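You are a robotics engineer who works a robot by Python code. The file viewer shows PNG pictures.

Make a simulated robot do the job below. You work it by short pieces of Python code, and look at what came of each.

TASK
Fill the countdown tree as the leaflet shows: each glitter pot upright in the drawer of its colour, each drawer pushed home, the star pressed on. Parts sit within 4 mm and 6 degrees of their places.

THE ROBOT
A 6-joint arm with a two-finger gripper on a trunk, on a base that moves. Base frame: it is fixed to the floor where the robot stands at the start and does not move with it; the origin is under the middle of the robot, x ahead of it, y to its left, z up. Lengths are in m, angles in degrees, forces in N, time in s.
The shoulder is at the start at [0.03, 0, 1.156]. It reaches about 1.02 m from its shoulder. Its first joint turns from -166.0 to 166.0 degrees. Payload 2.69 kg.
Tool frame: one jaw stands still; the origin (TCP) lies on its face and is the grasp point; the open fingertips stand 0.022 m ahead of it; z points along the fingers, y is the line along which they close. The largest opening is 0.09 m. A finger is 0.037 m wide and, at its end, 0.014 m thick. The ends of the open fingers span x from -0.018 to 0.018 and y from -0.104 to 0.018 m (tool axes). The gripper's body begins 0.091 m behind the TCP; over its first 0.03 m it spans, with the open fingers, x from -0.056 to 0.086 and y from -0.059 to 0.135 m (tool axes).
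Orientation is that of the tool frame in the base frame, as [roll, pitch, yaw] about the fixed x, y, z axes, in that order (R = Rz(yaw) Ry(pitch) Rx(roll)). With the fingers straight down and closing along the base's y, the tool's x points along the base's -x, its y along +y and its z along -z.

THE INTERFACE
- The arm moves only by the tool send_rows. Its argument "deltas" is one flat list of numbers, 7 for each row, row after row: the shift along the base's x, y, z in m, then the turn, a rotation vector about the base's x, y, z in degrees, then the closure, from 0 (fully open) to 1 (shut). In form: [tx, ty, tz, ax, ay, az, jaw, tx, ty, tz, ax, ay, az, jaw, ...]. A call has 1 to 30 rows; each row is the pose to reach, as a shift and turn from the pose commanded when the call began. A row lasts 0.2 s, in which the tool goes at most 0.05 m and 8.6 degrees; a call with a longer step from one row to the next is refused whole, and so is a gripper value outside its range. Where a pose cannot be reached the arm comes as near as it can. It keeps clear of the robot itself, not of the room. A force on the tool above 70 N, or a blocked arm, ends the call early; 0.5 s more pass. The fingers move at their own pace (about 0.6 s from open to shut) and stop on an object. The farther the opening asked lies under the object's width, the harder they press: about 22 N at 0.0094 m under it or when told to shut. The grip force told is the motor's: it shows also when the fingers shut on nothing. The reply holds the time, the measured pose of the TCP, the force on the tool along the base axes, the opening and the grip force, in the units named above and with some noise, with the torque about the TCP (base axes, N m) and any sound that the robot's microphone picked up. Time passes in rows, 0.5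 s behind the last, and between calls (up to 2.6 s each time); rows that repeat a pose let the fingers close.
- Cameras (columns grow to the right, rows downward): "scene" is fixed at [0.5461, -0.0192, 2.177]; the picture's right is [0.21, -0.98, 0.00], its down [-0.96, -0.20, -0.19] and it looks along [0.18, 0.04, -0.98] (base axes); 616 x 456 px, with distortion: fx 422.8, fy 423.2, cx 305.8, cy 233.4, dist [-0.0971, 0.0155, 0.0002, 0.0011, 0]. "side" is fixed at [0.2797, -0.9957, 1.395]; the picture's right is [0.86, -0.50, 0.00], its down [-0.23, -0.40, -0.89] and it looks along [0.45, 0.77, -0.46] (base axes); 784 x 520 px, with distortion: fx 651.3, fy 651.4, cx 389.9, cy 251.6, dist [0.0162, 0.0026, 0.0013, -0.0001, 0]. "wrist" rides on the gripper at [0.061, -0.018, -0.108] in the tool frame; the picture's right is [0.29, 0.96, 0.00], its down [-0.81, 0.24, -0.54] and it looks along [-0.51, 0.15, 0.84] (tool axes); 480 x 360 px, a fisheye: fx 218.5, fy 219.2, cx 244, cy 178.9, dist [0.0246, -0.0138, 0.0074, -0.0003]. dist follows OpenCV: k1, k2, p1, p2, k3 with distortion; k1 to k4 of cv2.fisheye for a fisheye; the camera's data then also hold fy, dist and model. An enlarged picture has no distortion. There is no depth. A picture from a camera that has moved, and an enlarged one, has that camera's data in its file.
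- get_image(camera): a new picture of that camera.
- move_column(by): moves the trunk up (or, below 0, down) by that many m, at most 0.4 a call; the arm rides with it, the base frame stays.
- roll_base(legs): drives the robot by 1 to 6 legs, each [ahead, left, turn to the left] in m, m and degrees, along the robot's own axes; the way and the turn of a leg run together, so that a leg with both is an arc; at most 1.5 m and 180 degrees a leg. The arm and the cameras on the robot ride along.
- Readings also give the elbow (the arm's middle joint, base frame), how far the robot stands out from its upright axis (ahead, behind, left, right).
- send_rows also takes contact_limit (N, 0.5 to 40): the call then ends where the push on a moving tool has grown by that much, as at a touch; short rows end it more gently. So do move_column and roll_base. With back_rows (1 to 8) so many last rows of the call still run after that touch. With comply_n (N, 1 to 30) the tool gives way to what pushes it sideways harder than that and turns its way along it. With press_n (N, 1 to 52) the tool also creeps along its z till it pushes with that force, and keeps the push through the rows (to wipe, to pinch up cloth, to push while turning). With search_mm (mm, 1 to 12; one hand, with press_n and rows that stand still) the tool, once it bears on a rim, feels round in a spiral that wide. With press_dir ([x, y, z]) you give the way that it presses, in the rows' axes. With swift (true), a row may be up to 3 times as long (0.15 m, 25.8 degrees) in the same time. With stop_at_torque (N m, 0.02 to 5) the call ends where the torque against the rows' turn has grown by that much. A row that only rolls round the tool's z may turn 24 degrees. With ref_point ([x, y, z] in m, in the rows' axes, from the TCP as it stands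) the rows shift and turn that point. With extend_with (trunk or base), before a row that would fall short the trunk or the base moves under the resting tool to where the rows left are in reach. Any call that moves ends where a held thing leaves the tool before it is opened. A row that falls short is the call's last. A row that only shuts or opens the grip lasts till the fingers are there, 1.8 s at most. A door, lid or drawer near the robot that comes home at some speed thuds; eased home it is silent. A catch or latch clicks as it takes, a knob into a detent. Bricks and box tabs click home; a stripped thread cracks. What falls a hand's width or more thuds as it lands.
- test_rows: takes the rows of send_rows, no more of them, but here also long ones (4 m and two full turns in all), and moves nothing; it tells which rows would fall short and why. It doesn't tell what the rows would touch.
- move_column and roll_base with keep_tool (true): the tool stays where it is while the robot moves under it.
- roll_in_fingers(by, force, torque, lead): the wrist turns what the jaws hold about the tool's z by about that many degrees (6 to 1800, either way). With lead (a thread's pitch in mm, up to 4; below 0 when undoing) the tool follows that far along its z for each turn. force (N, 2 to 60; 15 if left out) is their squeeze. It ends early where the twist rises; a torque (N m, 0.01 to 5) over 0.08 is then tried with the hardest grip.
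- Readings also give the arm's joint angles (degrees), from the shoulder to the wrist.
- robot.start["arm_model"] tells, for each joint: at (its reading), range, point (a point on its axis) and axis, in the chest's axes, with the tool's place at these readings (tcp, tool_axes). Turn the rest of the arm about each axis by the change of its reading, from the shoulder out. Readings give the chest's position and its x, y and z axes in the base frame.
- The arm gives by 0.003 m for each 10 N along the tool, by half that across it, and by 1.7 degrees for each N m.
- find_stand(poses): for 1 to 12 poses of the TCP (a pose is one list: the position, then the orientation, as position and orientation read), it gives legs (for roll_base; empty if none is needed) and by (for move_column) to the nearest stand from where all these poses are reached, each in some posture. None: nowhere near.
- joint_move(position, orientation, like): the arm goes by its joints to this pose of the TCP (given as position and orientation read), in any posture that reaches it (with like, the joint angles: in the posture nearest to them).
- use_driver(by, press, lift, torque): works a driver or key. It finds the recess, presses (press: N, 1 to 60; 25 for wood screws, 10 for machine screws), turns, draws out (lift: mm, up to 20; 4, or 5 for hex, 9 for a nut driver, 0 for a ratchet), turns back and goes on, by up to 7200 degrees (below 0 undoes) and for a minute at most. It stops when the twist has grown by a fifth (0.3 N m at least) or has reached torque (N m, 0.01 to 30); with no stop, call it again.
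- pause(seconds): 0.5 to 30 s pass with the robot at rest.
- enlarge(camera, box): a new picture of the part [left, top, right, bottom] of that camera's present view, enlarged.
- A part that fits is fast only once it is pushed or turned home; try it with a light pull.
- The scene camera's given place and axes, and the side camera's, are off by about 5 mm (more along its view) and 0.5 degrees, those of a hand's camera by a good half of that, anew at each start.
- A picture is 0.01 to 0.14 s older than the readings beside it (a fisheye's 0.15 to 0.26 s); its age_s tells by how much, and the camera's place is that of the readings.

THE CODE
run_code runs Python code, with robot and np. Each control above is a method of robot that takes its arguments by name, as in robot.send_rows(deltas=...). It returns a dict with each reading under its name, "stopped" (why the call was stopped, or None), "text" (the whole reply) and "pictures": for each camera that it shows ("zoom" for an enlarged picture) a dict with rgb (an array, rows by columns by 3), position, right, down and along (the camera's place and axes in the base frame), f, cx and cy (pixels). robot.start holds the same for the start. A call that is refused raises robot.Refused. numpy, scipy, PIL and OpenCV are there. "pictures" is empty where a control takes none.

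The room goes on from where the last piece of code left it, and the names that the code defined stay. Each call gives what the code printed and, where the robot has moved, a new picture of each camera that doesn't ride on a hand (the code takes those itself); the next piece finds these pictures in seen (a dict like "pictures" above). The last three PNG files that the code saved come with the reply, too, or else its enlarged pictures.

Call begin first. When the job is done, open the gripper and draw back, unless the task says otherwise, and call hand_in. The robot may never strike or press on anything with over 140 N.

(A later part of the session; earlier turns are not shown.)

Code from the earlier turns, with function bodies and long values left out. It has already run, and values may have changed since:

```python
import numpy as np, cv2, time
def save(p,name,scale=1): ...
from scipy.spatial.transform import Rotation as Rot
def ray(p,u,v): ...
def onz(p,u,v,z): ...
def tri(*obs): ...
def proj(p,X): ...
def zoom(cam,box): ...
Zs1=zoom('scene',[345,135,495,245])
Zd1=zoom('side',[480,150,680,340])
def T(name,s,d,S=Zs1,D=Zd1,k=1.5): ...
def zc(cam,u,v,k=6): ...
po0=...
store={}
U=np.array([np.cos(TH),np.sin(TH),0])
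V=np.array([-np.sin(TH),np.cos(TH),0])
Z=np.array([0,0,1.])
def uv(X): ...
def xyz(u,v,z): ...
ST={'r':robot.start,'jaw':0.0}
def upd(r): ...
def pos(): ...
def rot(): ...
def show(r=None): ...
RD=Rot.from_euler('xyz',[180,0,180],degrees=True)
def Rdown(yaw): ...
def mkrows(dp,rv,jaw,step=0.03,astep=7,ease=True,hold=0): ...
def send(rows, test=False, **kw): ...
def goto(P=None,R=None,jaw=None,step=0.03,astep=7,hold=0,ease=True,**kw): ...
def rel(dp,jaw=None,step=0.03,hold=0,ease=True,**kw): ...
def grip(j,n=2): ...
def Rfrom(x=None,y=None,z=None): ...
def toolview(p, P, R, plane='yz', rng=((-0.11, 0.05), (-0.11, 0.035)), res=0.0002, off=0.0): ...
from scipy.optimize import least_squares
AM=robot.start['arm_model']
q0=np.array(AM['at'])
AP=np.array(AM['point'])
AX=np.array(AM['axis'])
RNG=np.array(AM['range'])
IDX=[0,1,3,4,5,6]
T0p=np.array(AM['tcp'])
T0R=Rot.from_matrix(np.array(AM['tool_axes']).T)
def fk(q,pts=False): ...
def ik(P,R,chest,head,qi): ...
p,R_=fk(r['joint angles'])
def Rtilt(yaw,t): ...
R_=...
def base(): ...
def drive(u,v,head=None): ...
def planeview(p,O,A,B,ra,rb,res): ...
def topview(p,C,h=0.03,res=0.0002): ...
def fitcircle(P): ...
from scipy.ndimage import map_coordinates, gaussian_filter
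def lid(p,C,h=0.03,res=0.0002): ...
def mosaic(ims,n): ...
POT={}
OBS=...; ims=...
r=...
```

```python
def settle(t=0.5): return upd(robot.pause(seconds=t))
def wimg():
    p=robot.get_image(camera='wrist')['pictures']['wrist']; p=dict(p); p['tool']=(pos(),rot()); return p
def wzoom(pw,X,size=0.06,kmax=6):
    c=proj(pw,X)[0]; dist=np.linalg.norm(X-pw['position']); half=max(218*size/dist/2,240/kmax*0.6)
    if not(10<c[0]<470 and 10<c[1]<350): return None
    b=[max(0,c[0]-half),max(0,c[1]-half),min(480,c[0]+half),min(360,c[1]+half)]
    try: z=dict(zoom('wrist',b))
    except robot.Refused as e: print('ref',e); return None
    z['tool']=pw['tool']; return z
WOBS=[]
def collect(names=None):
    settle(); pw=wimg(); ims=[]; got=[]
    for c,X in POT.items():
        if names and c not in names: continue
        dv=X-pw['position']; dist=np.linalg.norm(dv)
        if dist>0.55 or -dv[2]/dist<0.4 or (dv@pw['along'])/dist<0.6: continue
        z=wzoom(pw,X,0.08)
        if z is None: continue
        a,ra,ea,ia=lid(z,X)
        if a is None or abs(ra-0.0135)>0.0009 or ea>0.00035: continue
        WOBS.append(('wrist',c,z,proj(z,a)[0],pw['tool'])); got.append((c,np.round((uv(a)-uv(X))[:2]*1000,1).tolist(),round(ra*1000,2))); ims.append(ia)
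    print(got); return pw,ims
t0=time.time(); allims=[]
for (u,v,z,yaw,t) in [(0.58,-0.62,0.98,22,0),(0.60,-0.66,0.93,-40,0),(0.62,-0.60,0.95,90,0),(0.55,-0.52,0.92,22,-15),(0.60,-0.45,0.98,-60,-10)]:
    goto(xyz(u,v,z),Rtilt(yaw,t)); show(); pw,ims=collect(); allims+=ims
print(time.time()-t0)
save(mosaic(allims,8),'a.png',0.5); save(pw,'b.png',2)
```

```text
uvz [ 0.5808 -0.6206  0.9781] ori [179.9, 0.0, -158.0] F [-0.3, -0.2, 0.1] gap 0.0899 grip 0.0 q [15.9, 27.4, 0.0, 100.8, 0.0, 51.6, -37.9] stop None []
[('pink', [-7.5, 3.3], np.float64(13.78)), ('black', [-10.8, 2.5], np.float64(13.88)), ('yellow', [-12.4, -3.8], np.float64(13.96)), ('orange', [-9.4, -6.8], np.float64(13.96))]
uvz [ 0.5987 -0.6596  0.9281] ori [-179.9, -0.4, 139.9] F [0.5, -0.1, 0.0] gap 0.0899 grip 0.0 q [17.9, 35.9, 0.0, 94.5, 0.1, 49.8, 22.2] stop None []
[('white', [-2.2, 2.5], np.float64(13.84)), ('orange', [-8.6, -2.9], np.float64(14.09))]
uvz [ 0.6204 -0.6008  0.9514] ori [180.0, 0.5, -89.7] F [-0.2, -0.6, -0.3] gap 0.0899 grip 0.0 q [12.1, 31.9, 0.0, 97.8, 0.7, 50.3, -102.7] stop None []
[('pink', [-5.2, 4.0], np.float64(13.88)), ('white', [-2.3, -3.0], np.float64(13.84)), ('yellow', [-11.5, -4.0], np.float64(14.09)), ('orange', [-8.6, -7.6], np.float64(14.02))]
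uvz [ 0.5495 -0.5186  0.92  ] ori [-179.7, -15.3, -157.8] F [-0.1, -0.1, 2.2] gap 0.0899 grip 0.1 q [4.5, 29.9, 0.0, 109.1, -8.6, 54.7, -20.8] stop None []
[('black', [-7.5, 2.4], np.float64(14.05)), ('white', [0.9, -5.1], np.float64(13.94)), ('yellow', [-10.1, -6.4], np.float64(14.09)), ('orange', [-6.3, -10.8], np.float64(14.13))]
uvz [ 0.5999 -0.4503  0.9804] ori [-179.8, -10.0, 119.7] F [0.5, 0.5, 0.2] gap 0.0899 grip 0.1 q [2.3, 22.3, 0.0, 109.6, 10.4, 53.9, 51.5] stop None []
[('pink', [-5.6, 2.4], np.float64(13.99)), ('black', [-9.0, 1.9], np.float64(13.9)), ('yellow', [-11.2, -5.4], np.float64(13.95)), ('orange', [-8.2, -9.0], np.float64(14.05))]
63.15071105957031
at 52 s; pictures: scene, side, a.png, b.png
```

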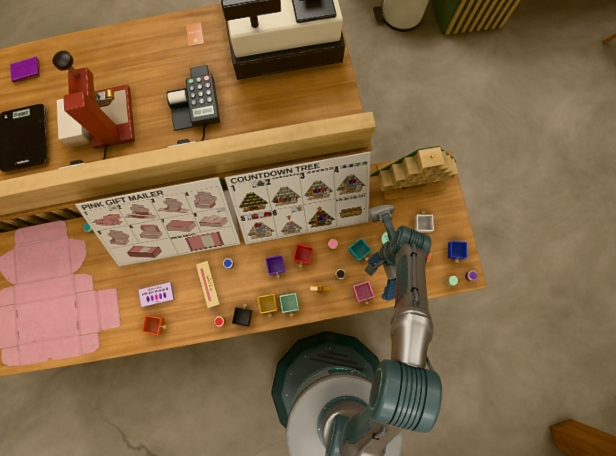

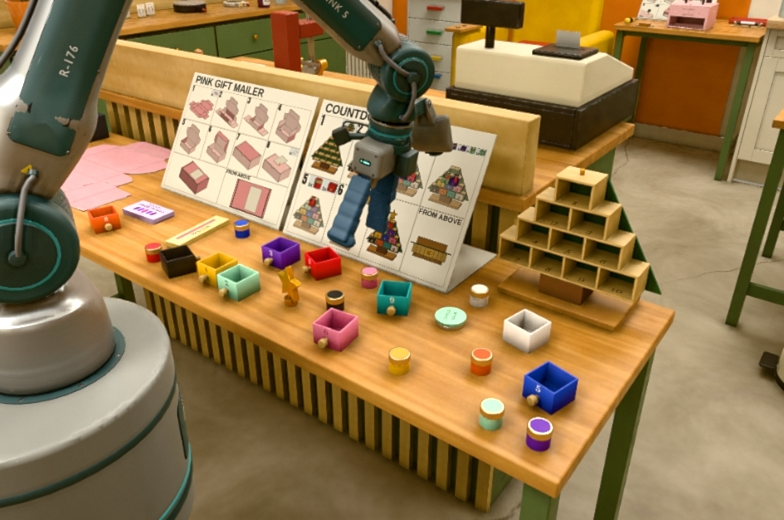

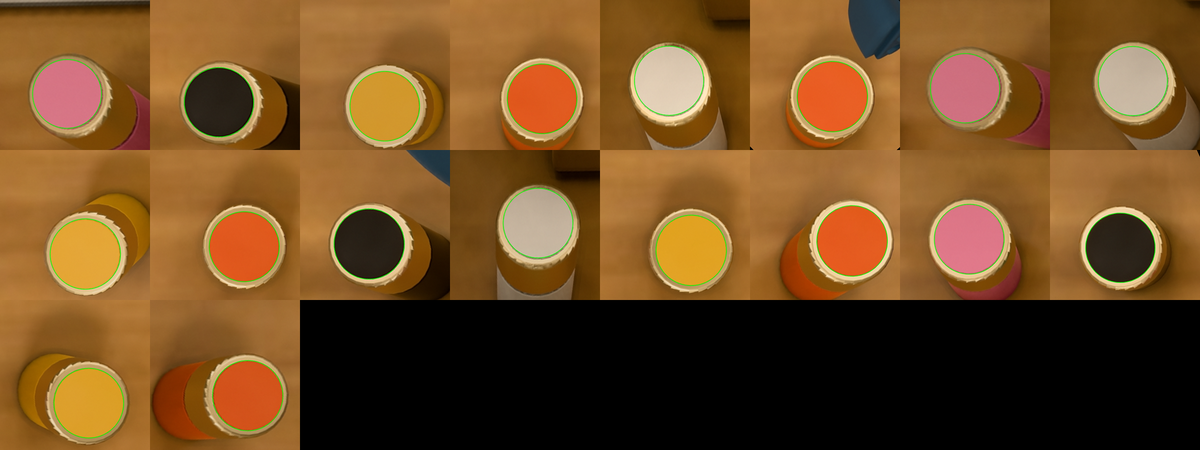

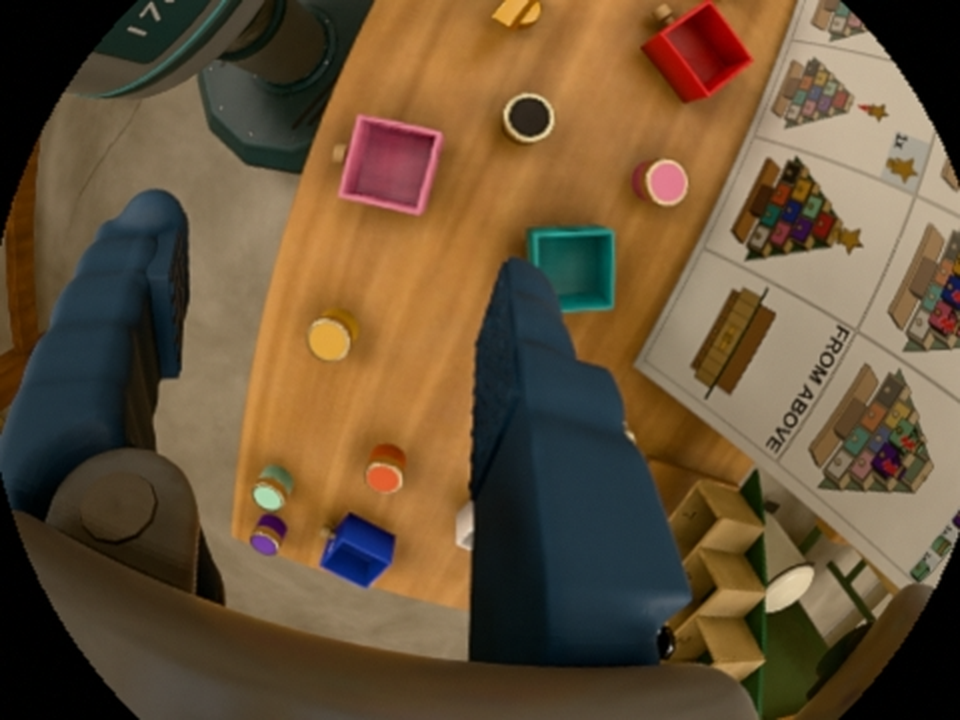

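```python
CAL={'scene':np.zeros(6),'side':np.zeros(6),'wrist':np.zeros(6)}
def cor(p,cam,c=None):
    c=CAL[cam] if c is None else c
    if p.get('_cor'): return p
    q=dict(p); dR=Rot.from_rotvec(c[3:]); dt=c[:3]
    if cam=='wrist':
        Rt=p['tool'][1]; dt=Rt.apply(dt); dR=Rot.from_rotvec(Rt.apply(c[3:]))
    q['position']=np.array(p['position'])+dt
    M=dR.as_matrix()
    for k in('right','down','along'): q[k]=M@np.array(p[k])
    q['_cor']=True
    return q
XOBS=[]; XPT={}
def ba(verbose=True):
    names=list(POT); xn=list(XPT); obs=OBS+WOBS+XOBS
    def unpack(x):
        C={'scene':x[0:6],'side':x[6:12],'wrist':x[12:18]}; zt=x[18]
        Pt={n:np.array([x[19+2*i],x[20+2*i],zt]) for i,n in enumerate(names)}
        k=19+2*len(names)
        Pt.update({n:x[k+3*i:k+3*i+3] for i,n in enumerate(xn)})
        return C,Pt
    def res(x,raw=False):
        C,Pt=unpack(x); out=[]
        for cam,n,p,px,tool in obs:
            q=cor(p,cam,C[cam]); d=(Pt[n]-q['position'])@q['along']
            e=(proj(q,Pt[n])[0]-px)/q['f']*d
            out.append(e if raw else e/0.0003)
        if raw: return np.array(out)
        pr=[C['scene']/[.005,.005,.008,.009,.009,.009],C['side']/[.006,.006,.006,.009,.009,.009],C['wrist']/[.003,.003,.003,.005,.005,.005]]
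        return np.concatenate(out+pr)
    x0=np.r_[CAL['scene'],CAL['side'],CAL['wrist'],np.mean([POT[n][2] for n in names]),np.concatenate([POT[n][:2] for n in names]),np.concatenate([XPT[n] for n in xn]) if xn else []]
    s=least_squares(res,x0,loss='soft_l1',f_scale=2,x_scale=0.003)
    C,Pt=unpack(s.x); CAL.update({k:v.copy() for k,v in C.items()})
    for n in names: POT[n]=Pt[n]
    for n in xn: XPT[n]=Pt[n].copy()
    e=res(s.x,True); cov=np.linalg.inv(s.jac.T@s.jac); sd=np.sqrt(np.diag(cov))
    if verbose:
        for k in CAL: print(k,CAL[k][:3]*1000,np.degrees(CAL[k][3:]))
        print('sd',sd[:19]*1000)
        for cam in CAL:
            m=[i for i,o in enumerate(obs) if o[0]==cam]; print(cam,len(m),'rms mm',np.sqrt((e[m]**2).mean())*1000,'max',np.abs(e[m]).max()*1000)
        for n in Pt: print(n,uv(Pt[n]))
    return e
ba()
def collect(names=None):
    settle(); pw=wimg(); ims=[]; got=[]
    for c,X in POT.items():
        if names and c not in names: continue
        dv=X-pw['position']; dist=np.linalg.norm(dv)
        if dist>0.55 or -dv[2]/dist<0.35 or (dv@pw['along'])/dist<0.6: continue
        z=wzoom(pw,X,0.07)
        if z is None: continue
        zz=cor(z,'wrist'); a,ra,ea,ia=lid(zz,X)
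        if a is None or abs(ra-0.0135)>0.0006 or ea>0.0003: continue
        WOBS.append(('wrist',c,z,proj(zz,a)[0],pw['tool'])); got.append((c,np.round((uv(a)-uv(X))[:2]*1000,1).tolist(),float(round(ra*1000,2)))); ims.append(ia)
    print(got); return pw,ims
allims=[]
for (u,v,z,yaw,t) in [(0.58,-0.25,0.99,22,0),(0.58,-0.05,0.97,60,0),(0.60,-0.30,0.97,110,-10),(0.56,-0.72,0.90,22,-10),(0.58,-0.70,0.92,-20,15)]:
    goto(xyz(u,v,z),Rtilt(yaw,t)); show(); pw,ims=collect(); allims+=ims
ba()
```

```text
scene [-1.467   0.1825 10.9881] [-0.2096  0.32    0.1072]
side [-3.5777 -5.9924  4.4353] [-0.0143 -0.0843  0.0048]
wrist [-3.3405  0.7213  4.0909] [-0.2061 -0.1409  0.1455]
sd [4.2761 3.2574 2.3572 2.3229 3.134  1.6377 1.8599 1.8845 2.0464 1.1897 1.3456 1.8514 0.4203 0.387  1.0127 1.1548 1.5442 1.4796 1.3879]
scene 9 rms mm 0.06999203952853648 max 0.14241915939037653
side 9 rms mm 0.07764873545346211 max 0.16841979968561152
wrist 18 rms mm 0.40191427073792285 max 0.7660639614676459
red [0.5139 0.0562 0.8095]
blue [0.6954 0.0015 0.8095]
pink [ 0.6999 -0.3513  0.8095]
black [ 0.5971 -0.3575  0.8095]
white [ 0.7705 -0.5476  0.8095]
yellow [ 0.5292 -0.5501  0.8095]
orange [ 0.6043 -0.6498  0.8095]
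mint [ 0.5115 -0.7209  0.8095]
purple [ 0.5157 -0.7894  0.8095]
uvz [ 0.5802 -0.2504  0.9881] ori [179.6, 0.0, -158.1] F [0.5, 0.1, 0.0] gap 0.0899 grip 0.0 q [-26.5, 13.5, 0.0, 120.9, 0.6, 45.4, 4.2] stop None []
[('red', [0.6, -1.8], 13.68), ('blue', [0.6, -1.4], 13.57), ('pink', [-0.1, -1.1], 13.51), ('black', [0.2, -0.7], 13.39)]
uvz [ 0.5799 -0.0493  0.9722] ori [-179.8, -0.1, -119.9] F [0.1, -0.2, -0.5] gap 0.0899 grip 0.1 q [-51.0, 21.6, 0.0, 111.5, -0.3, 46.8, -8.7] stop None []
[('red', [1.7, -3.2], 13.58), ('blue', [1.2, -3.1], 13.48)]
uvz [ 0.6    -0.3005  0.9684] ori [179.5, -9.9, -69.9] F [-0.2, -0.2, 0.2] gap 0.0899 grip 0.0 q [-25.4, 18.1, 0.0, 118.4, -13.7, 45.5, -74.8] stop None []
[('blue', [0.5, -3.5], 13.58), ('pink', [0.2, -2.9], 13.4), ('black', [0.7, -2.5], 13.42)]
uvz [ 0.5596 -0.7205  0.9007] ori [-179.8, -9.9, -157.9] F [0.5, 0.5, -0.7] gap 0.0899 grip 0.0 q [22.0, 43.1, 0.0, 86.4, -8.3, 57.6, -39.1] stop None []
[('pink', [2.2, -1.5], 13.58), ('black', [1.7, -2.3], 13.66), ('yellow', [1.7, -2.6], 13.38), ('mint', [1.5, -1.8], 13.33), ('purple', [1.3, -1.4], 13.35)]
uvz [ 0.5797 -0.7013  0.9203] ori [179.7, 14.9, 159.9] F [0.0, 0.1, -0.4] gap 0.0899 grip 0.1 q [22.4, 31.9, 0.0, 105.3, 1.9, 27.6, -4.0] stop None []
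[('white', [-2.8, -1.4], 13.27), ('orange', [-1.2, -0.7], 13.36), ('mint', [-0.2, 0.4], 13.24), ('purple', [-0.2, 1.3], 13.32)]
scene [-1.0325  1.3815  4.9175] [-0.2902  0.2779  0.0481]
side [-2.59   -3.525   1.3385] [-0.0216 -0.096  -0.0598]
wrist [-3.1944  1.3061  5.6494] [-0.1102 -0.2633  0.1525]
sd [4.0413 2.934  0.988  2.0523 2.9217 0.5351 1.6015 0.6858 1.8847 1.1373 1.3022 1.0916 0.293  0.2953 0.5405 0.8838 1.0493 0.6522 0.5963]
scene 9 rms mm 0.1370588953677282 max 0.24401865748957885
side 9 rms mm 0.1457184333626588 max 0.2955209281558855
wrist 36 rms mm 0.8542469757950717 max 2.7325255186804873
red [0.5152 0.0539 0.8081]
blue [ 0.6962 -0.0007  0.8081]
pink [ 0.7002 -0.3524  0.8081]
black [ 0.5976 -0.3583  0.8081]
white [ 0.7704 -0.548   0.8081]
yellow [ 0.5297 -0.5504  0.8081]
orange [ 0.6044 -0.65    0.8081]
mint [ 0.5122 -0.7209  0.8081]
purple [ 0.5164 -0.7891  0.8081]
at 72 s; pictures: scene, side, 182_zoom.png, 183_zoom.png, 184_zoom.png
```

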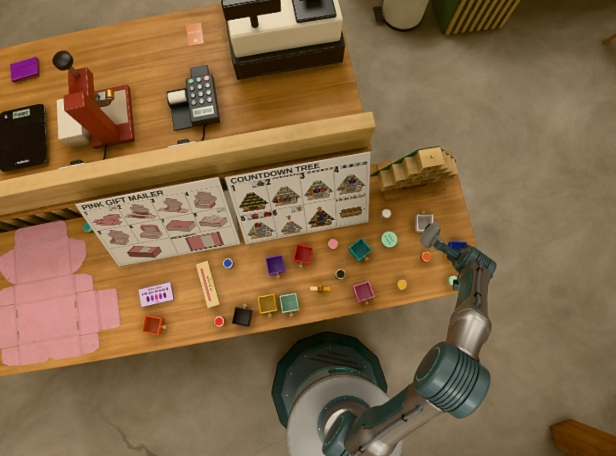

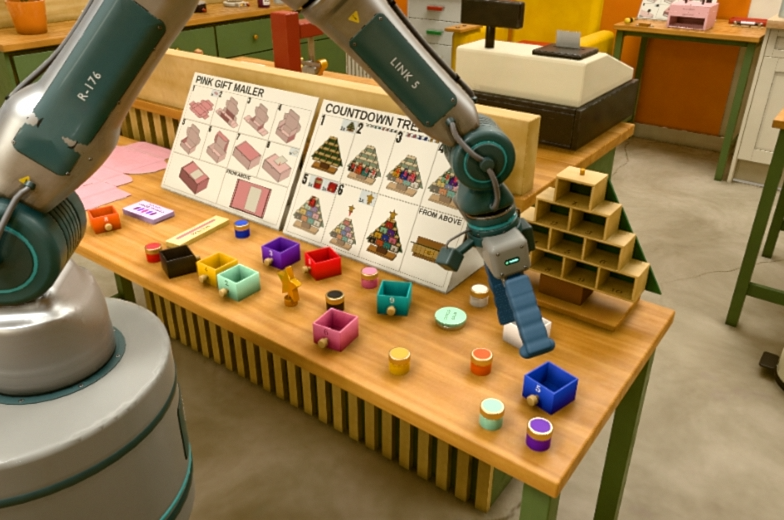

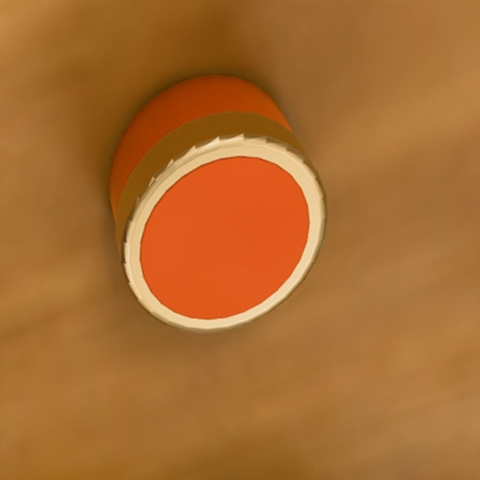

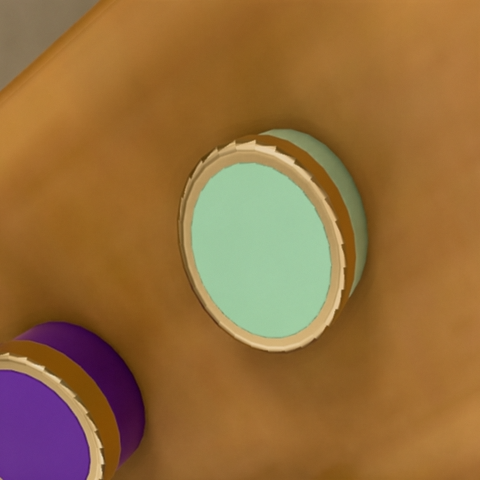

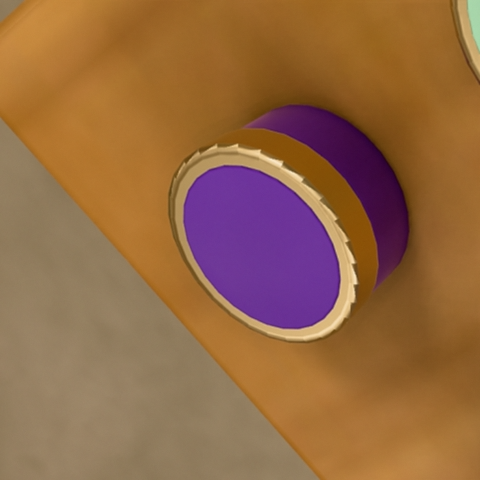

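```python
poses=[]; pid=[]
for o in WOBS:
    for i,t in enumerate(poses):
        if t is o[4]: pid.append(i); break
    else: poses.append(o[4]); pid.append(len(poses)-1)
for o,i in zip(WOBS,pid):
    q=cor(o[2],'wrist'); X=onz(q,*o[3],POT[o[1]][2]); print(i,o[1],np.round((uv(X)-uv(POT[o[1]]))[:2]*1000,2), np.round(uv(q['position']),3), np.round(o[2]['along'],3), o[2]['f'])
save(np.zeros((10,10,3),np.uint8),'a.png')
```

```text
0 pink [-0.15  0.67] [ 0.522 -0.637  1.08 ] [ 0.417  0.336 -0.844] 1539.6
0 black [-0.77 -0.38] [ 0.522 -0.637  1.08 ] [ 0.417  0.336 -0.844] 1382.0
0 yellow [-0.41 -0.8 ] [ 0.522 -0.637  1.08 ] [ 0.417  0.336 -0.844] 1370.5
0 orange [-0.18 -0.46] [ 0.522 -0.637  1.08 ] [ 0.417  0.336 -0.844] 1605.7
1 white [0.58 0.19] [ 0.557 -0.616  1.032] [ 0.487 -0.21  -0.848] 1134.5
1 orange [ 0.57 -0.18] [ 0.557 -0.616  1.032] [ 0.487 -0.21  -0.848] 1311.6
2 pink [-0.02  3.19] [ 0.613 -0.661  1.053] [-0.156  0.521 -0.839] 1790.6
2 white [-0.31  1.14] [ 0.613 -0.661  1.053] [-0.156  0.521 -0.839] 1497.6
2 yellow [-0.53  1.04] [ 0.613 -0.661  1.053] [-0.156  0.521 -0.839] 1516.9
2 orange [-0.39  0.93] [ 0.613 -0.661  1.053] [-0.156  0.521 -0.839] 1165.0
3 black [-0.33  0.59] [ 0.521 -0.533  1.034] [ 0.197  0.242 -0.95 ] 1415.3
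3 white [1.15 0.11] [ 0.521 -0.533  1.034] [ 0.197  0.242 -0.95 ] 1425.1
3 yellow [-0.3   0.25] [ 0.521 -0.533  1.034] [ 0.197  0.242 -0.95 ] 1273.1
3 orange [-0.1   0.26] [ 0.521 -0.533  1.034] [ 0.197  0.242 -0.95 ] 1145.6
4 pink [-0.29  0.75] [ 0.578 -0.412  1.092] [ 0.311 -0.234 -0.921] 1366.0
4 black [-0.21  0.91] [ 0.578 -0.412  1.092] [ 0.311 -0.234 -0.921] 1287.0
4 yellow [-0.15  0.57] [ 0.578 -0.412  1.092] [ 0.311 -0.234 -0.921] 1705.4
4 orange [ 0.22 -0.12] [ 0.578 -0.412  1.092] [ 0.311 -0.234 -0.921] 1790.6
5 red [-0.17 -0.11] [ 0.523 -0.267  1.09 ] [ 0.416  0.34  -0.843] 928.6
5 blue [0.2  0.68] [ 0.523 -0.267  1.09 ] [ 0.416  0.34  -0.843] 1611.9
5 pink [ 0.23 -0.14] [ 0.523 -0.267  1.09 ] [ 0.416  0.34  -0.843] 1790.6
5 black [0.21 0.16] [ 0.523 -0.267  1.09 ] [ 0.416  0.34  -0.843] 1590.1
6 red [ 0.7  -0.56] [ 0.546 -0.099  1.074] [ 0.126  0.52  -0.845] 1790.6
6 blue [ 0.9  -0.46] [ 0.546 -0.099  1.074] [ 0.126  0.52  -0.845] 1790.6
7 blue [-0.21 -0.19] [ 0.617 -0.34   1.079] [-0.275  0.282 -0.919] 1470.8
7 pink [-0.27 -1.7 ] [ 0.617 -0.34   1.079] [-0.275  0.282 -0.919] 1311.6
7 black [ 0.11 -1.59] [ 0.617 -0.34   1.079] [-0.275  0.282 -0.919] 1522.5
8 pink [ 1.64 -0.81] [ 0.521 -0.739  1.01 ] [ 0.278  0.275 -0.92 ] 898.2
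8 black [ 0.99 -2.29] [ 0.521 -0.739  1.01 ] [ 0.278  0.275 -0.92 ] 805.2
8 yellow [ 1.21 -2.45] [ 0.521 -0.739  1.01 ] [ 0.278  0.275 -0.92 ] 1192.0
8 mint [ 0.83 -1.57] [ 0.521 -0.739  1.01 ] [ 0.278  0.275 -0.92 ] 1178.3
8 purple [ 0.76 -1.5 ] [ 0.521 -0.739  1.01 ] [ 0.278  0.275 -0.92 ] 1013.2
9 white [-2.3  -1.52] [ 0.507 -0.659  1.002] [ 0.725 -0.095 -0.682] 1261.4
9 orange [-0.75 -0.84] [ 0.507 -0.659  1.002] [ 0.725 -0.095 -0.682] 1161.8
9 mint [-0.17  0.1 ] [ 0.507 -0.659  1.002] [ 0.725 -0.095 -0.682] 823.7
9 purple [-0.14  0.64] [ 0.507 -0.659  1.002] [ 0.725 -0.095 -0.682] 1033.5
at 72 s; pictures: a.png
```

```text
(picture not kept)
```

```python
def chest(): return np.array(ST['r']['chest position'])
def qnow(): return np.array(ST['r']['joint angles'])
QT=[15,50,0,100,-90,-30,60]; QV=[10,40,0,100,0,45,-30]
def jmove(P,R,like):
    q,e=ik(P,R,chest(),base()[2],like); 
    if e>0.002 or any(q[i]<RNG[i][0] or q[i]>RNG[i][1] for i in IDX): raise Exception('ik %s %s'%(q,e))
    r=upd(robot.joint_move(position=[float(a) for a in P],orientation=[float(a) for a in R.as_euler('xyz',degrees=True)],like=[float(a) for a in q])); return r
goto(xyz(0.55,-0.64,1.02),Rtilt(22,10)); show()
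print(ik(xyz(0.60,-0.64,1.0),Rtilt(22,42),chest(),0,QT))
r=jmove(xyz(0.58,-0.64,1.02),Rtilt(22,42),QT); print(r['text'])
goto(xyz(0.68,-0.64,0.94),Rtilt(22,42)); show(); settle()
pw=wimg(); save(pw,'a.png',2)
z=wzoom(pw,xyz(0.85,-0.665,0.92),0.30); save(z,'b.png',2); TW1=z
```

```text
uvz [ 0.5514 -0.6371  1.0184] ori [-179.9, 10.1, -158.1] F [0.4, -0.2, -0.5] gap 0.0899 grip 0.1 q [22.4, 19.7, 0.0, 106.7, 9.6, 46.6, -50.6] stop None []
(array([  28.646 ,   21.8357,    0.    ,  118.3468, -106.3881,  -32.6098,   67.049 ]), np.float64(2.1264716358705897e-07))
clock: 78.1
position: [0.7785, -0.3769, 1.0203]
orientation: [179.9, 42.0, -158.2]
force: [-1.0, 0.6, 0.0]
moment: [-0.02, -0.02, -0.01]
finger_gap: 0.0899
grasp_force: 0.0
joint angles: [30.7, 17.8, 0.0, 120.1, -110.3, -34.6, 69.9]
elbow: [0.3846, -0.2909, 1.4511]
trunk travel left (down, up): [-0.145, 0.395]
robot x, y, heading: [0.2196, -0.2099, 0.1]
stands out: [0.612, 0.27, 0.27, 0.277]
chest position: [0.2192, -0.2098, 1.0756]
chest axes: [[1.0, 0.0002, -0.0023], [-0.0002, 1.0, 0.001], [0.0023, -0.001, 1.0]]
uvz [ 0.6791 -0.6392  0.9417] ori [179.9, 42.0, -158.1] F [0.4, 0.3, 1.7] gap 0.0899 grip 0.2 q [21.8, 32.6, 0.0, 110.7, -96.9, -27.8, 62.4] stop None []
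at 81 s; pictures: scene, side, a.png, b.png
```

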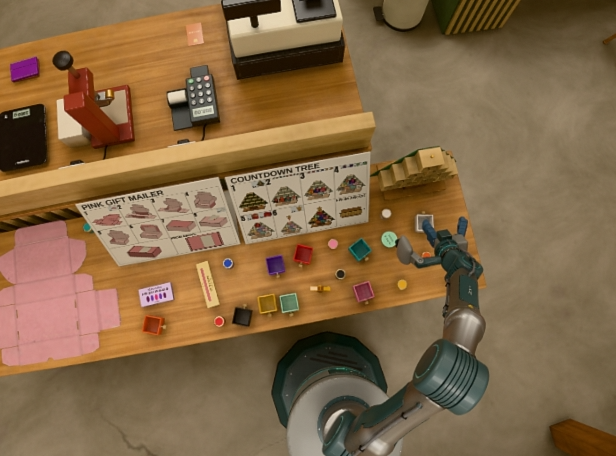

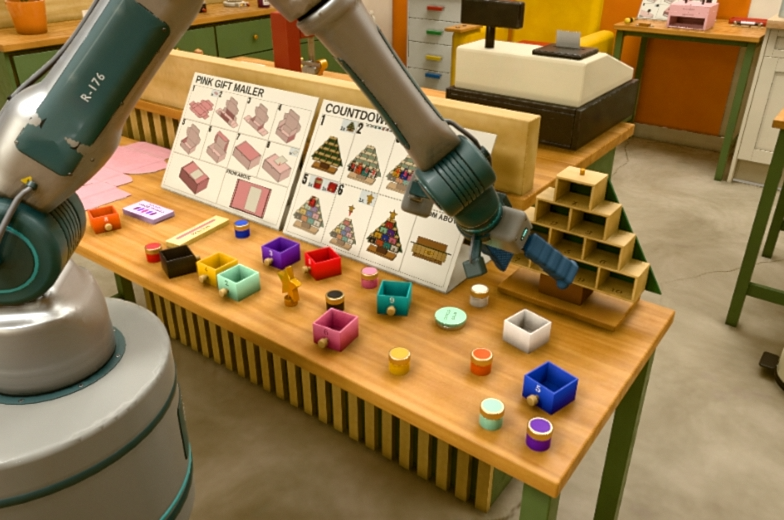

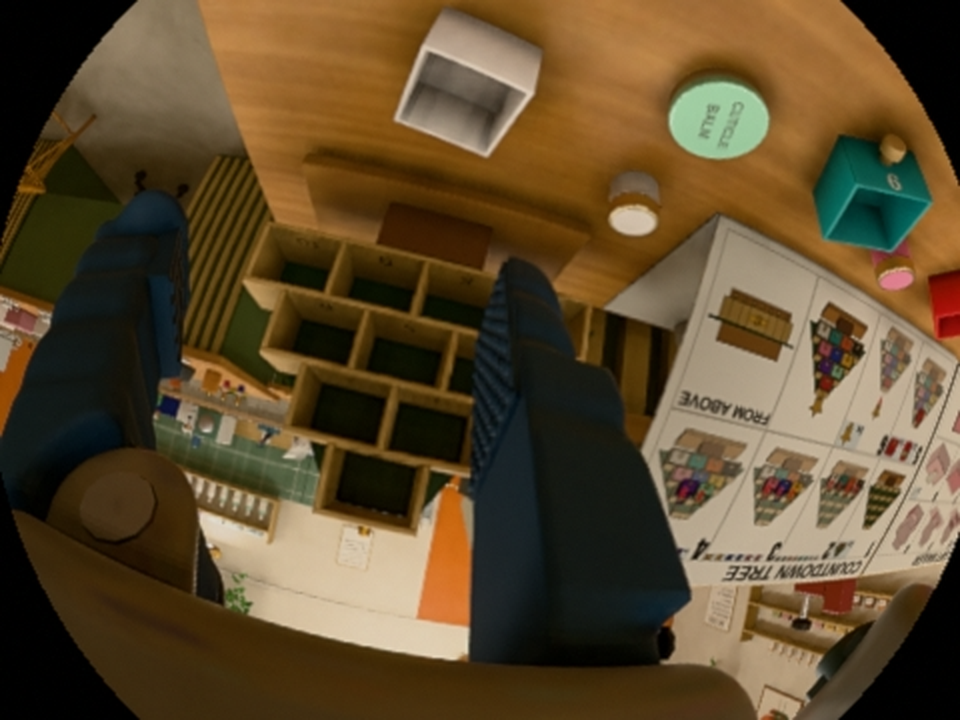

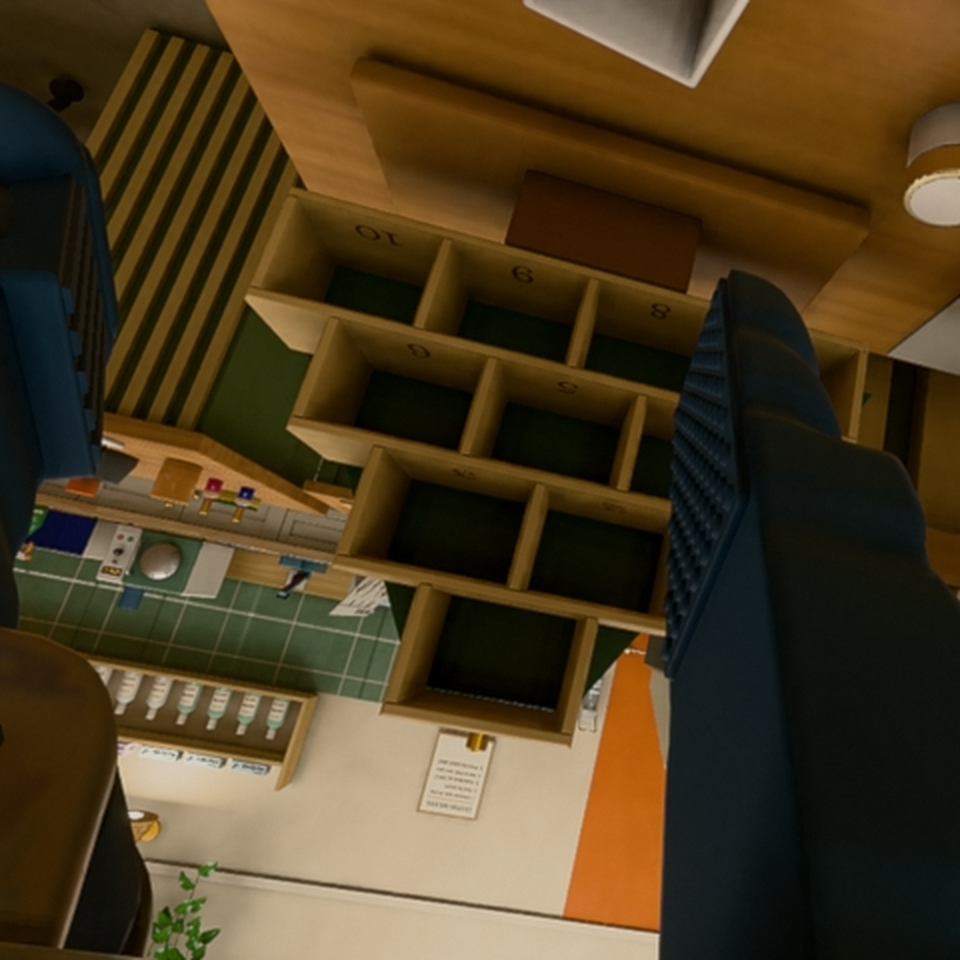

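```python
def ba2():
    names=list(POT); xn=list(XPT); obs=OBS+WOBS+XOBS
    poses=[]; pid=[]
    for o in obs:
        if o[4] is None: pid.append(-1); continue
        for i,t in enumerate(poses):
            if t is o[4]: pid.append(i); break
        else: poses.append(o[4]); pid.append(len(poses)-1)
    k=19+2*len(names); k2=k+3*len(xn)
    def unpack(x):
        C={'scene':x[0:6],'side':x[6:12],'wrist':x[12:18]}; zt=x[18]
        Pt={n:np.array([x[19+2*i],x[20+2*i],zt]) for i,n in enumerate(names)}
        Pt.update({n:x[k+3*i:k+3*i+3] for i,n in enumerate(xn)})
        return C,Pt,x[k2:].reshape(-1,6)
    def res(x,raw=False):
        C,Pt,D=unpack(x); out=[]
        for (cam,n,p,px,tool),i in zip(obs,pid):
            q=cor(p,cam,C[cam]); X=Pt[n]
            if i>=0: X=X-D[i,:3]-np.cross(D[i,3:],X-tool[0])
            d=(X-q['position'])@q['along']
            e=(proj(q,X)[0]-px)/q['f']*d
            out.append(e if raw else e/0.0002)
        if raw: return np.array(out)
        pr=[C['scene']/[.004,.004,.008,.006,.006,.006],C['side']/[.005,.005,.005,.006,.006,.006],C['wrist']/[.002,.002,.003,.004,.004,.004],(D/[.0008,.0008,.0008,.002,.002,.002]).ravel()]
        return np.concatenate(out+pr)
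    x0=np.r_[CAL['scene'],CAL['side'],CAL['wrist'],np.mean([POT[n][2] for n in names]),np.concatenate([POT[n][:2] for n in names]),np.concatenate([XPT[n] for n in xn]) if xn else [],np.zeros(6*len(poses))]
    s=least_squares(res,x0,x_scale=0.003,max_nfev=12)
    C,Pt,D=unpack(s.x); CAL.update({k_:v.copy() for k_,v in C.items()})
    for n in names: POT[n]=Pt[n]
    for n in xn: XPT[n]=Pt[n].copy()
    e=res(s.x,True); sd=np.sqrt(np.diag(np.linalg.inv(s.jac.T@s.jac)))
    for k_ in CAL: print(k_,CAL[k_][:3]*1000,np.degrees(CAL[k_][3:]))
    print('sd',sd[:19]*1000)
    for cam in CAL:
        m=[i for i,o in enumerate(obs) if o[0]==cam]; print(cam,len(m),'rms mm',np.sqrt((e[m]**2).mean())*1000,'max',np.abs(e[m]).max()*1000)
    for n in Pt: print(n,uv(Pt[n]))
    for d in D: print(np.round(uv(d[:3])*1000,2),np.round(np.degrees(uv(d[3:])),2))
    return e
def k15(s): return np.array([(s[0]+.5)/1.5-.5,(s[1]+.5)/1.5-.5])
def k2_(s): return np.array([(s[0]+.5)/2-.5,(s[1]+.5)/2-.5])
for n,s,d,w in [('topFL',(470,209),(329,71),(571,745)),('topFR',(605,188),(432,96),(381,713)),('topBR',(582,84),(469,68),None),('botFR',(688,245),(546,350),(246,297))]:
    ob=[(cor(Zs1,'scene'),*k15(s)),(cor(Zd1,'side'),*d)]
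    X,e=tri(*ob); print(n,uv(X),e)
    if w: X,e=tri(*ob,(cor(TW1,'wrist'),*k2_(w))); print('   ',uv(X),e)
def grid(im,ra,rb,res,stepg=0.01,la=lambda a:a,lb=lambda b:b):
    im=np.ascontiguousarray(im); ov=im.copy()
    for g in np.arange(np.ceil(ra[0]/stepg),ra[1]/stepg)*stepg:
        i=int(round((g-ra[0])/res)); cv2.line(ov,(i,0),(i,im.shape[0]),(0,255,255),1)
    for g in np.arange(np.ceil(rb[0]/stepg),rb[1]/stepg)*stepg:
        j=int(round((g-rb[0])/res)); cv2.line(ov,(0,j),(im.shape[1],j),(0,255,255),1)
    im=cv2.addWeighted(ov,0.25,im,0.75,0)
    for g in np.arange(np.ceil(ra[0]/stepg),ra[1]/stepg)*stepg:
        i=int(round((g-ra[0])/res)); cv2.putText(im,str(int(round(la(g)*1000))),(i-12,10),0,0.33,(255,255,255),1)
    for g in np.arange(np.ceil(rb[0]/stepg),rb[1]/stepg)*stepg:
        j=int(round((g-rb[0])/res)); cv2.putText(im,str(int(round(lb(g)*1000))),(0,j+3),0,0.33,(255,255,255),1)
    return im
def gain(im,g=0.6): return (255*(im/255.)**g).astype(np.uint8)
ra=(0.52,0.82); rb=(-1.04,-0.81)
save(grid(planeview(cor(Zd1,'side'),0.846*U,-V,-Z,ra,rb,0.00025),ra,rb,0.00025),'a.png')
save(grid(gain(planeview(cor(TW1,'wrist'),0.846*U,-V,-Z,ra,rb,0.00025)),ra,rb,0.00025),'b.png')
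```

```text
topFL [ 0.8465 -0.6325  1.0167] [0.0004574180909583649, 0.00045741809095845845]
    [ 0.8458 -0.6325  1.0181] [0.0008981536131337337, 0.0010603581669163485, 0.0010501113788834431]
topFR [ 0.8449 -0.6981  1.0175] [0.0005180179696413759, 0.0005180179696413389]
    [ 0.8442 -0.6983  1.0185] [0.0006586390755934204, 0.001034612999858881, 0.0008976010184494156]
topBR [ 0.8983 -0.699   1.0189] [0.0003033214475461557, 0.000303321447546353]
botFR [ 0.8457 -0.7894  0.8808] [0.0019720223241963745, 0.001972022324196325]
    [ 0.8449 -0.7892  0.8833] [0.0014311208464801973, 0.0031984614004561185, 0.0020663945149581317]
at 81 s; pictures: a.png, b.png
```

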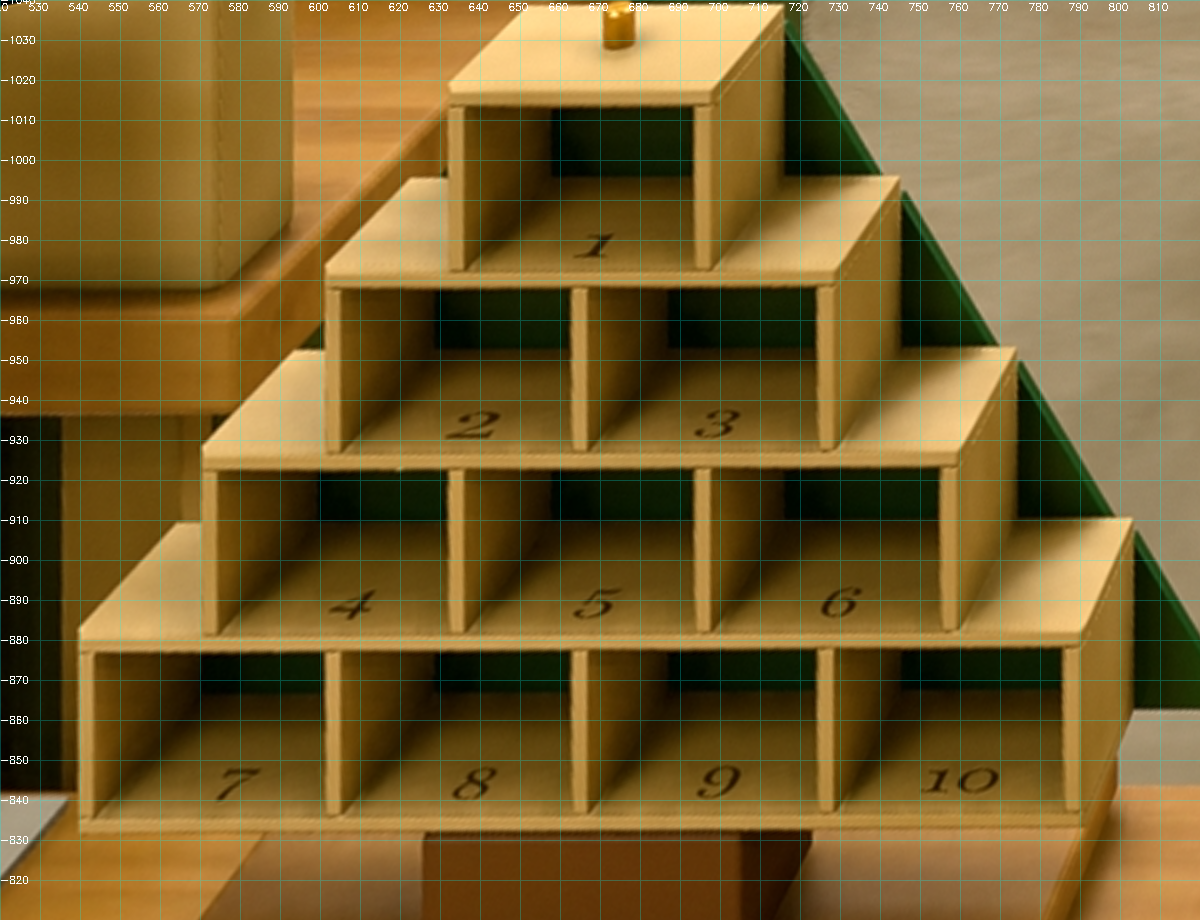

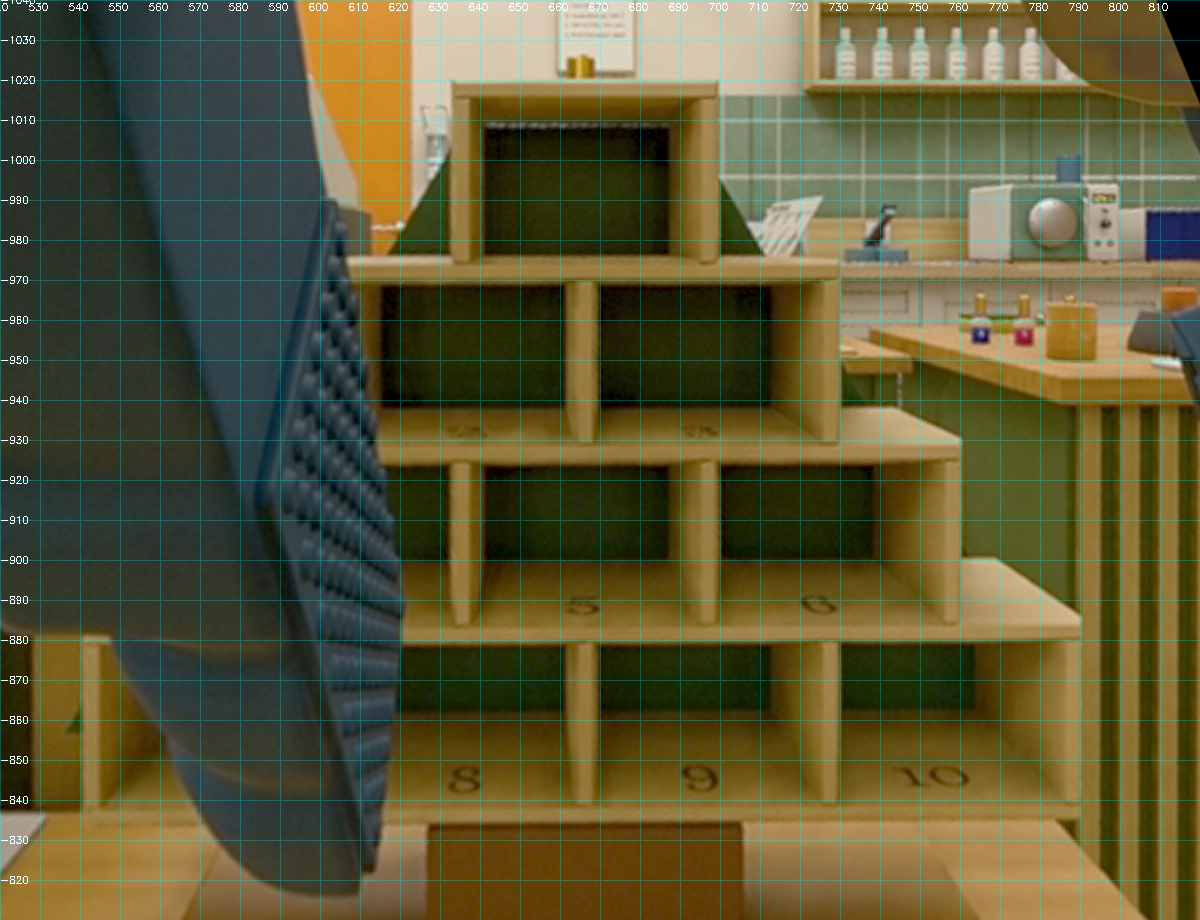

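```python
# tree corners read from the rectified views (right, height) on the plane u=0.846
cs=cor(Zd1,'side'); cw=cor(TW1,'wrist')
def fromrect(p,i,j,u=0.846,ra=ra,rb=rb,res=0.00025): return proj(p,u*U-(ra[0]+i*res)*V-(rb[0]+j*res)*Z)[0]
for n,s,d,w in [('topFL',(470,209),(449,90),(451,81)),('topFR',(605,188),(712,90),(718,81)),('botFR',(688,245),(1080,632),(1080,622)),('botFL',(219,351),(79,634),(82,627))]:
    XPT[n]=0.846*U-(ra[0]+d[0]*0.00025)*V-(rb[0]+d[1]*0.00025)*Z
    XOBS.append(('scene',n,Zs1,k15(s),None)); XOBS.append(('side',n,Zd1,fromrect(cs,*d),None))
    if n!='botFL': XOBS.append(('wrist',n,TW1,fromrect(cw,*w),TW1['tool']))
t0=time.time(); e=ba2(); print(time.time()-t0); print(np.round(e[-11:]*1000,2))
ims=[]
for c in ['white','blue','pink','teal']:
    ps,pd,X=store['d',c]; X=X.copy()
    X=onz(cor(ps,'scene'),*proj(ps,X)[0],0.815)
    r_=(-0.05,0.05)
    ims.append(grid(planeview(cor(ps,'scene'),X,-V,-U,r_,r_,0.00025),r_,r_,0.00025)); ims.append(grid(planeview(cor(pd,'side'),X,-V,-U,r_,r_,0.00025),r_,r_,0.00025))
save(mosaic(ims,4),'a.png')
save(store['s','star'][0],'b.png'); save(store['s','star'][1],'c.png')
```

```text
scene [ -2.4044 -18.5326   4.6612] [0.4787 0.1717 0.0149]
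side [2.928  0.4388 1.8796] [0.018  0.0649 0.0301]
wrist [-4.3737  1.958   2.5289] [-0.0756  0.0606  0.255 ]
sd [2.4936 1.8044 1.8079 1.2684 1.8124 1.139  1.2358 1.183  1.4285 0.5759 0.8723 1.2097 0.4032 0.4301 1.0113 1.0168 1.0729 1.3203 1.0774]
scene 13 rms mm 1.388304325568993 max 4.91042454015124
side 13 rms mm 1.394619554793991 max 6.323870998047875
wrist 39 rms mm 0.06578639707540554 max 0.22938602904146954
red [0.5157 0.0522 0.8118]
blue [ 0.696  -0.0025  0.8118]
pink [ 0.6996 -0.3535  0.8118]
black [ 0.5975 -0.3593  0.8118]
white [ 0.769  -0.5481  0.8118]
yellow [ 0.53   -0.5502  0.8118]
orange [ 0.6042 -0.6492  0.8118]
mint [ 0.5122 -0.7193  0.8118]
purple [ 0.5163 -0.787   0.8118]
topFL [ 0.8423 -0.6332  1.0208]
topFR [ 0.8413 -0.699   1.0208]
botFR [ 0.8431 -0.7891  0.8859]
botFL [ 0.8347 -0.5371  0.8851]
[ 0.87  0.76 -0.49] [-0.01  0.02 -0.05]
[-0.67  0.41 -0.69] [-0.    0.05 -0.03]
[ 0.56 -0.04 -0.62] [-0.04 -0.02  0.02]
[ 0.05 -0.56 -0.08] [0.   0.06 0.01]
[-0.16 -1.32 -0.71] [-0.04  0.    0.02]
[ 0.22 -1.21  0.56] [-0.07 -0.04 -0.02]
[-0.02 -0.72  0.3 ] [-0.04 -0.02  0.01]
[0.16 0.16 0.51] [ 0.1  -0.02 -0.03]
[-1.29  2.62 -0.05] [0.11 0.09 0.06]
[0.39 0.64 1.17] [ 0.03 -0.04 -0.  ]
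[ 0.19 -0.08  0.  ] [ 0.12 -0.01  0.  ]
4.713119029998779
[[-0.84  0.9 ]
 [ 1.07 -0.58]
 [-0.08 -0.15]
 [-1.16  0.88]
 [ 1.34 -0.23]
 [-0.08  0.23]
 [-0.77  0.9 ]
 [ 1.22 -0.55]
 [ 0.15 -0.07]
 [ 4.34 -4.91]
 [-6.32  1.84]]
at 81 s; pictures: a.png, b.png, c.png
```

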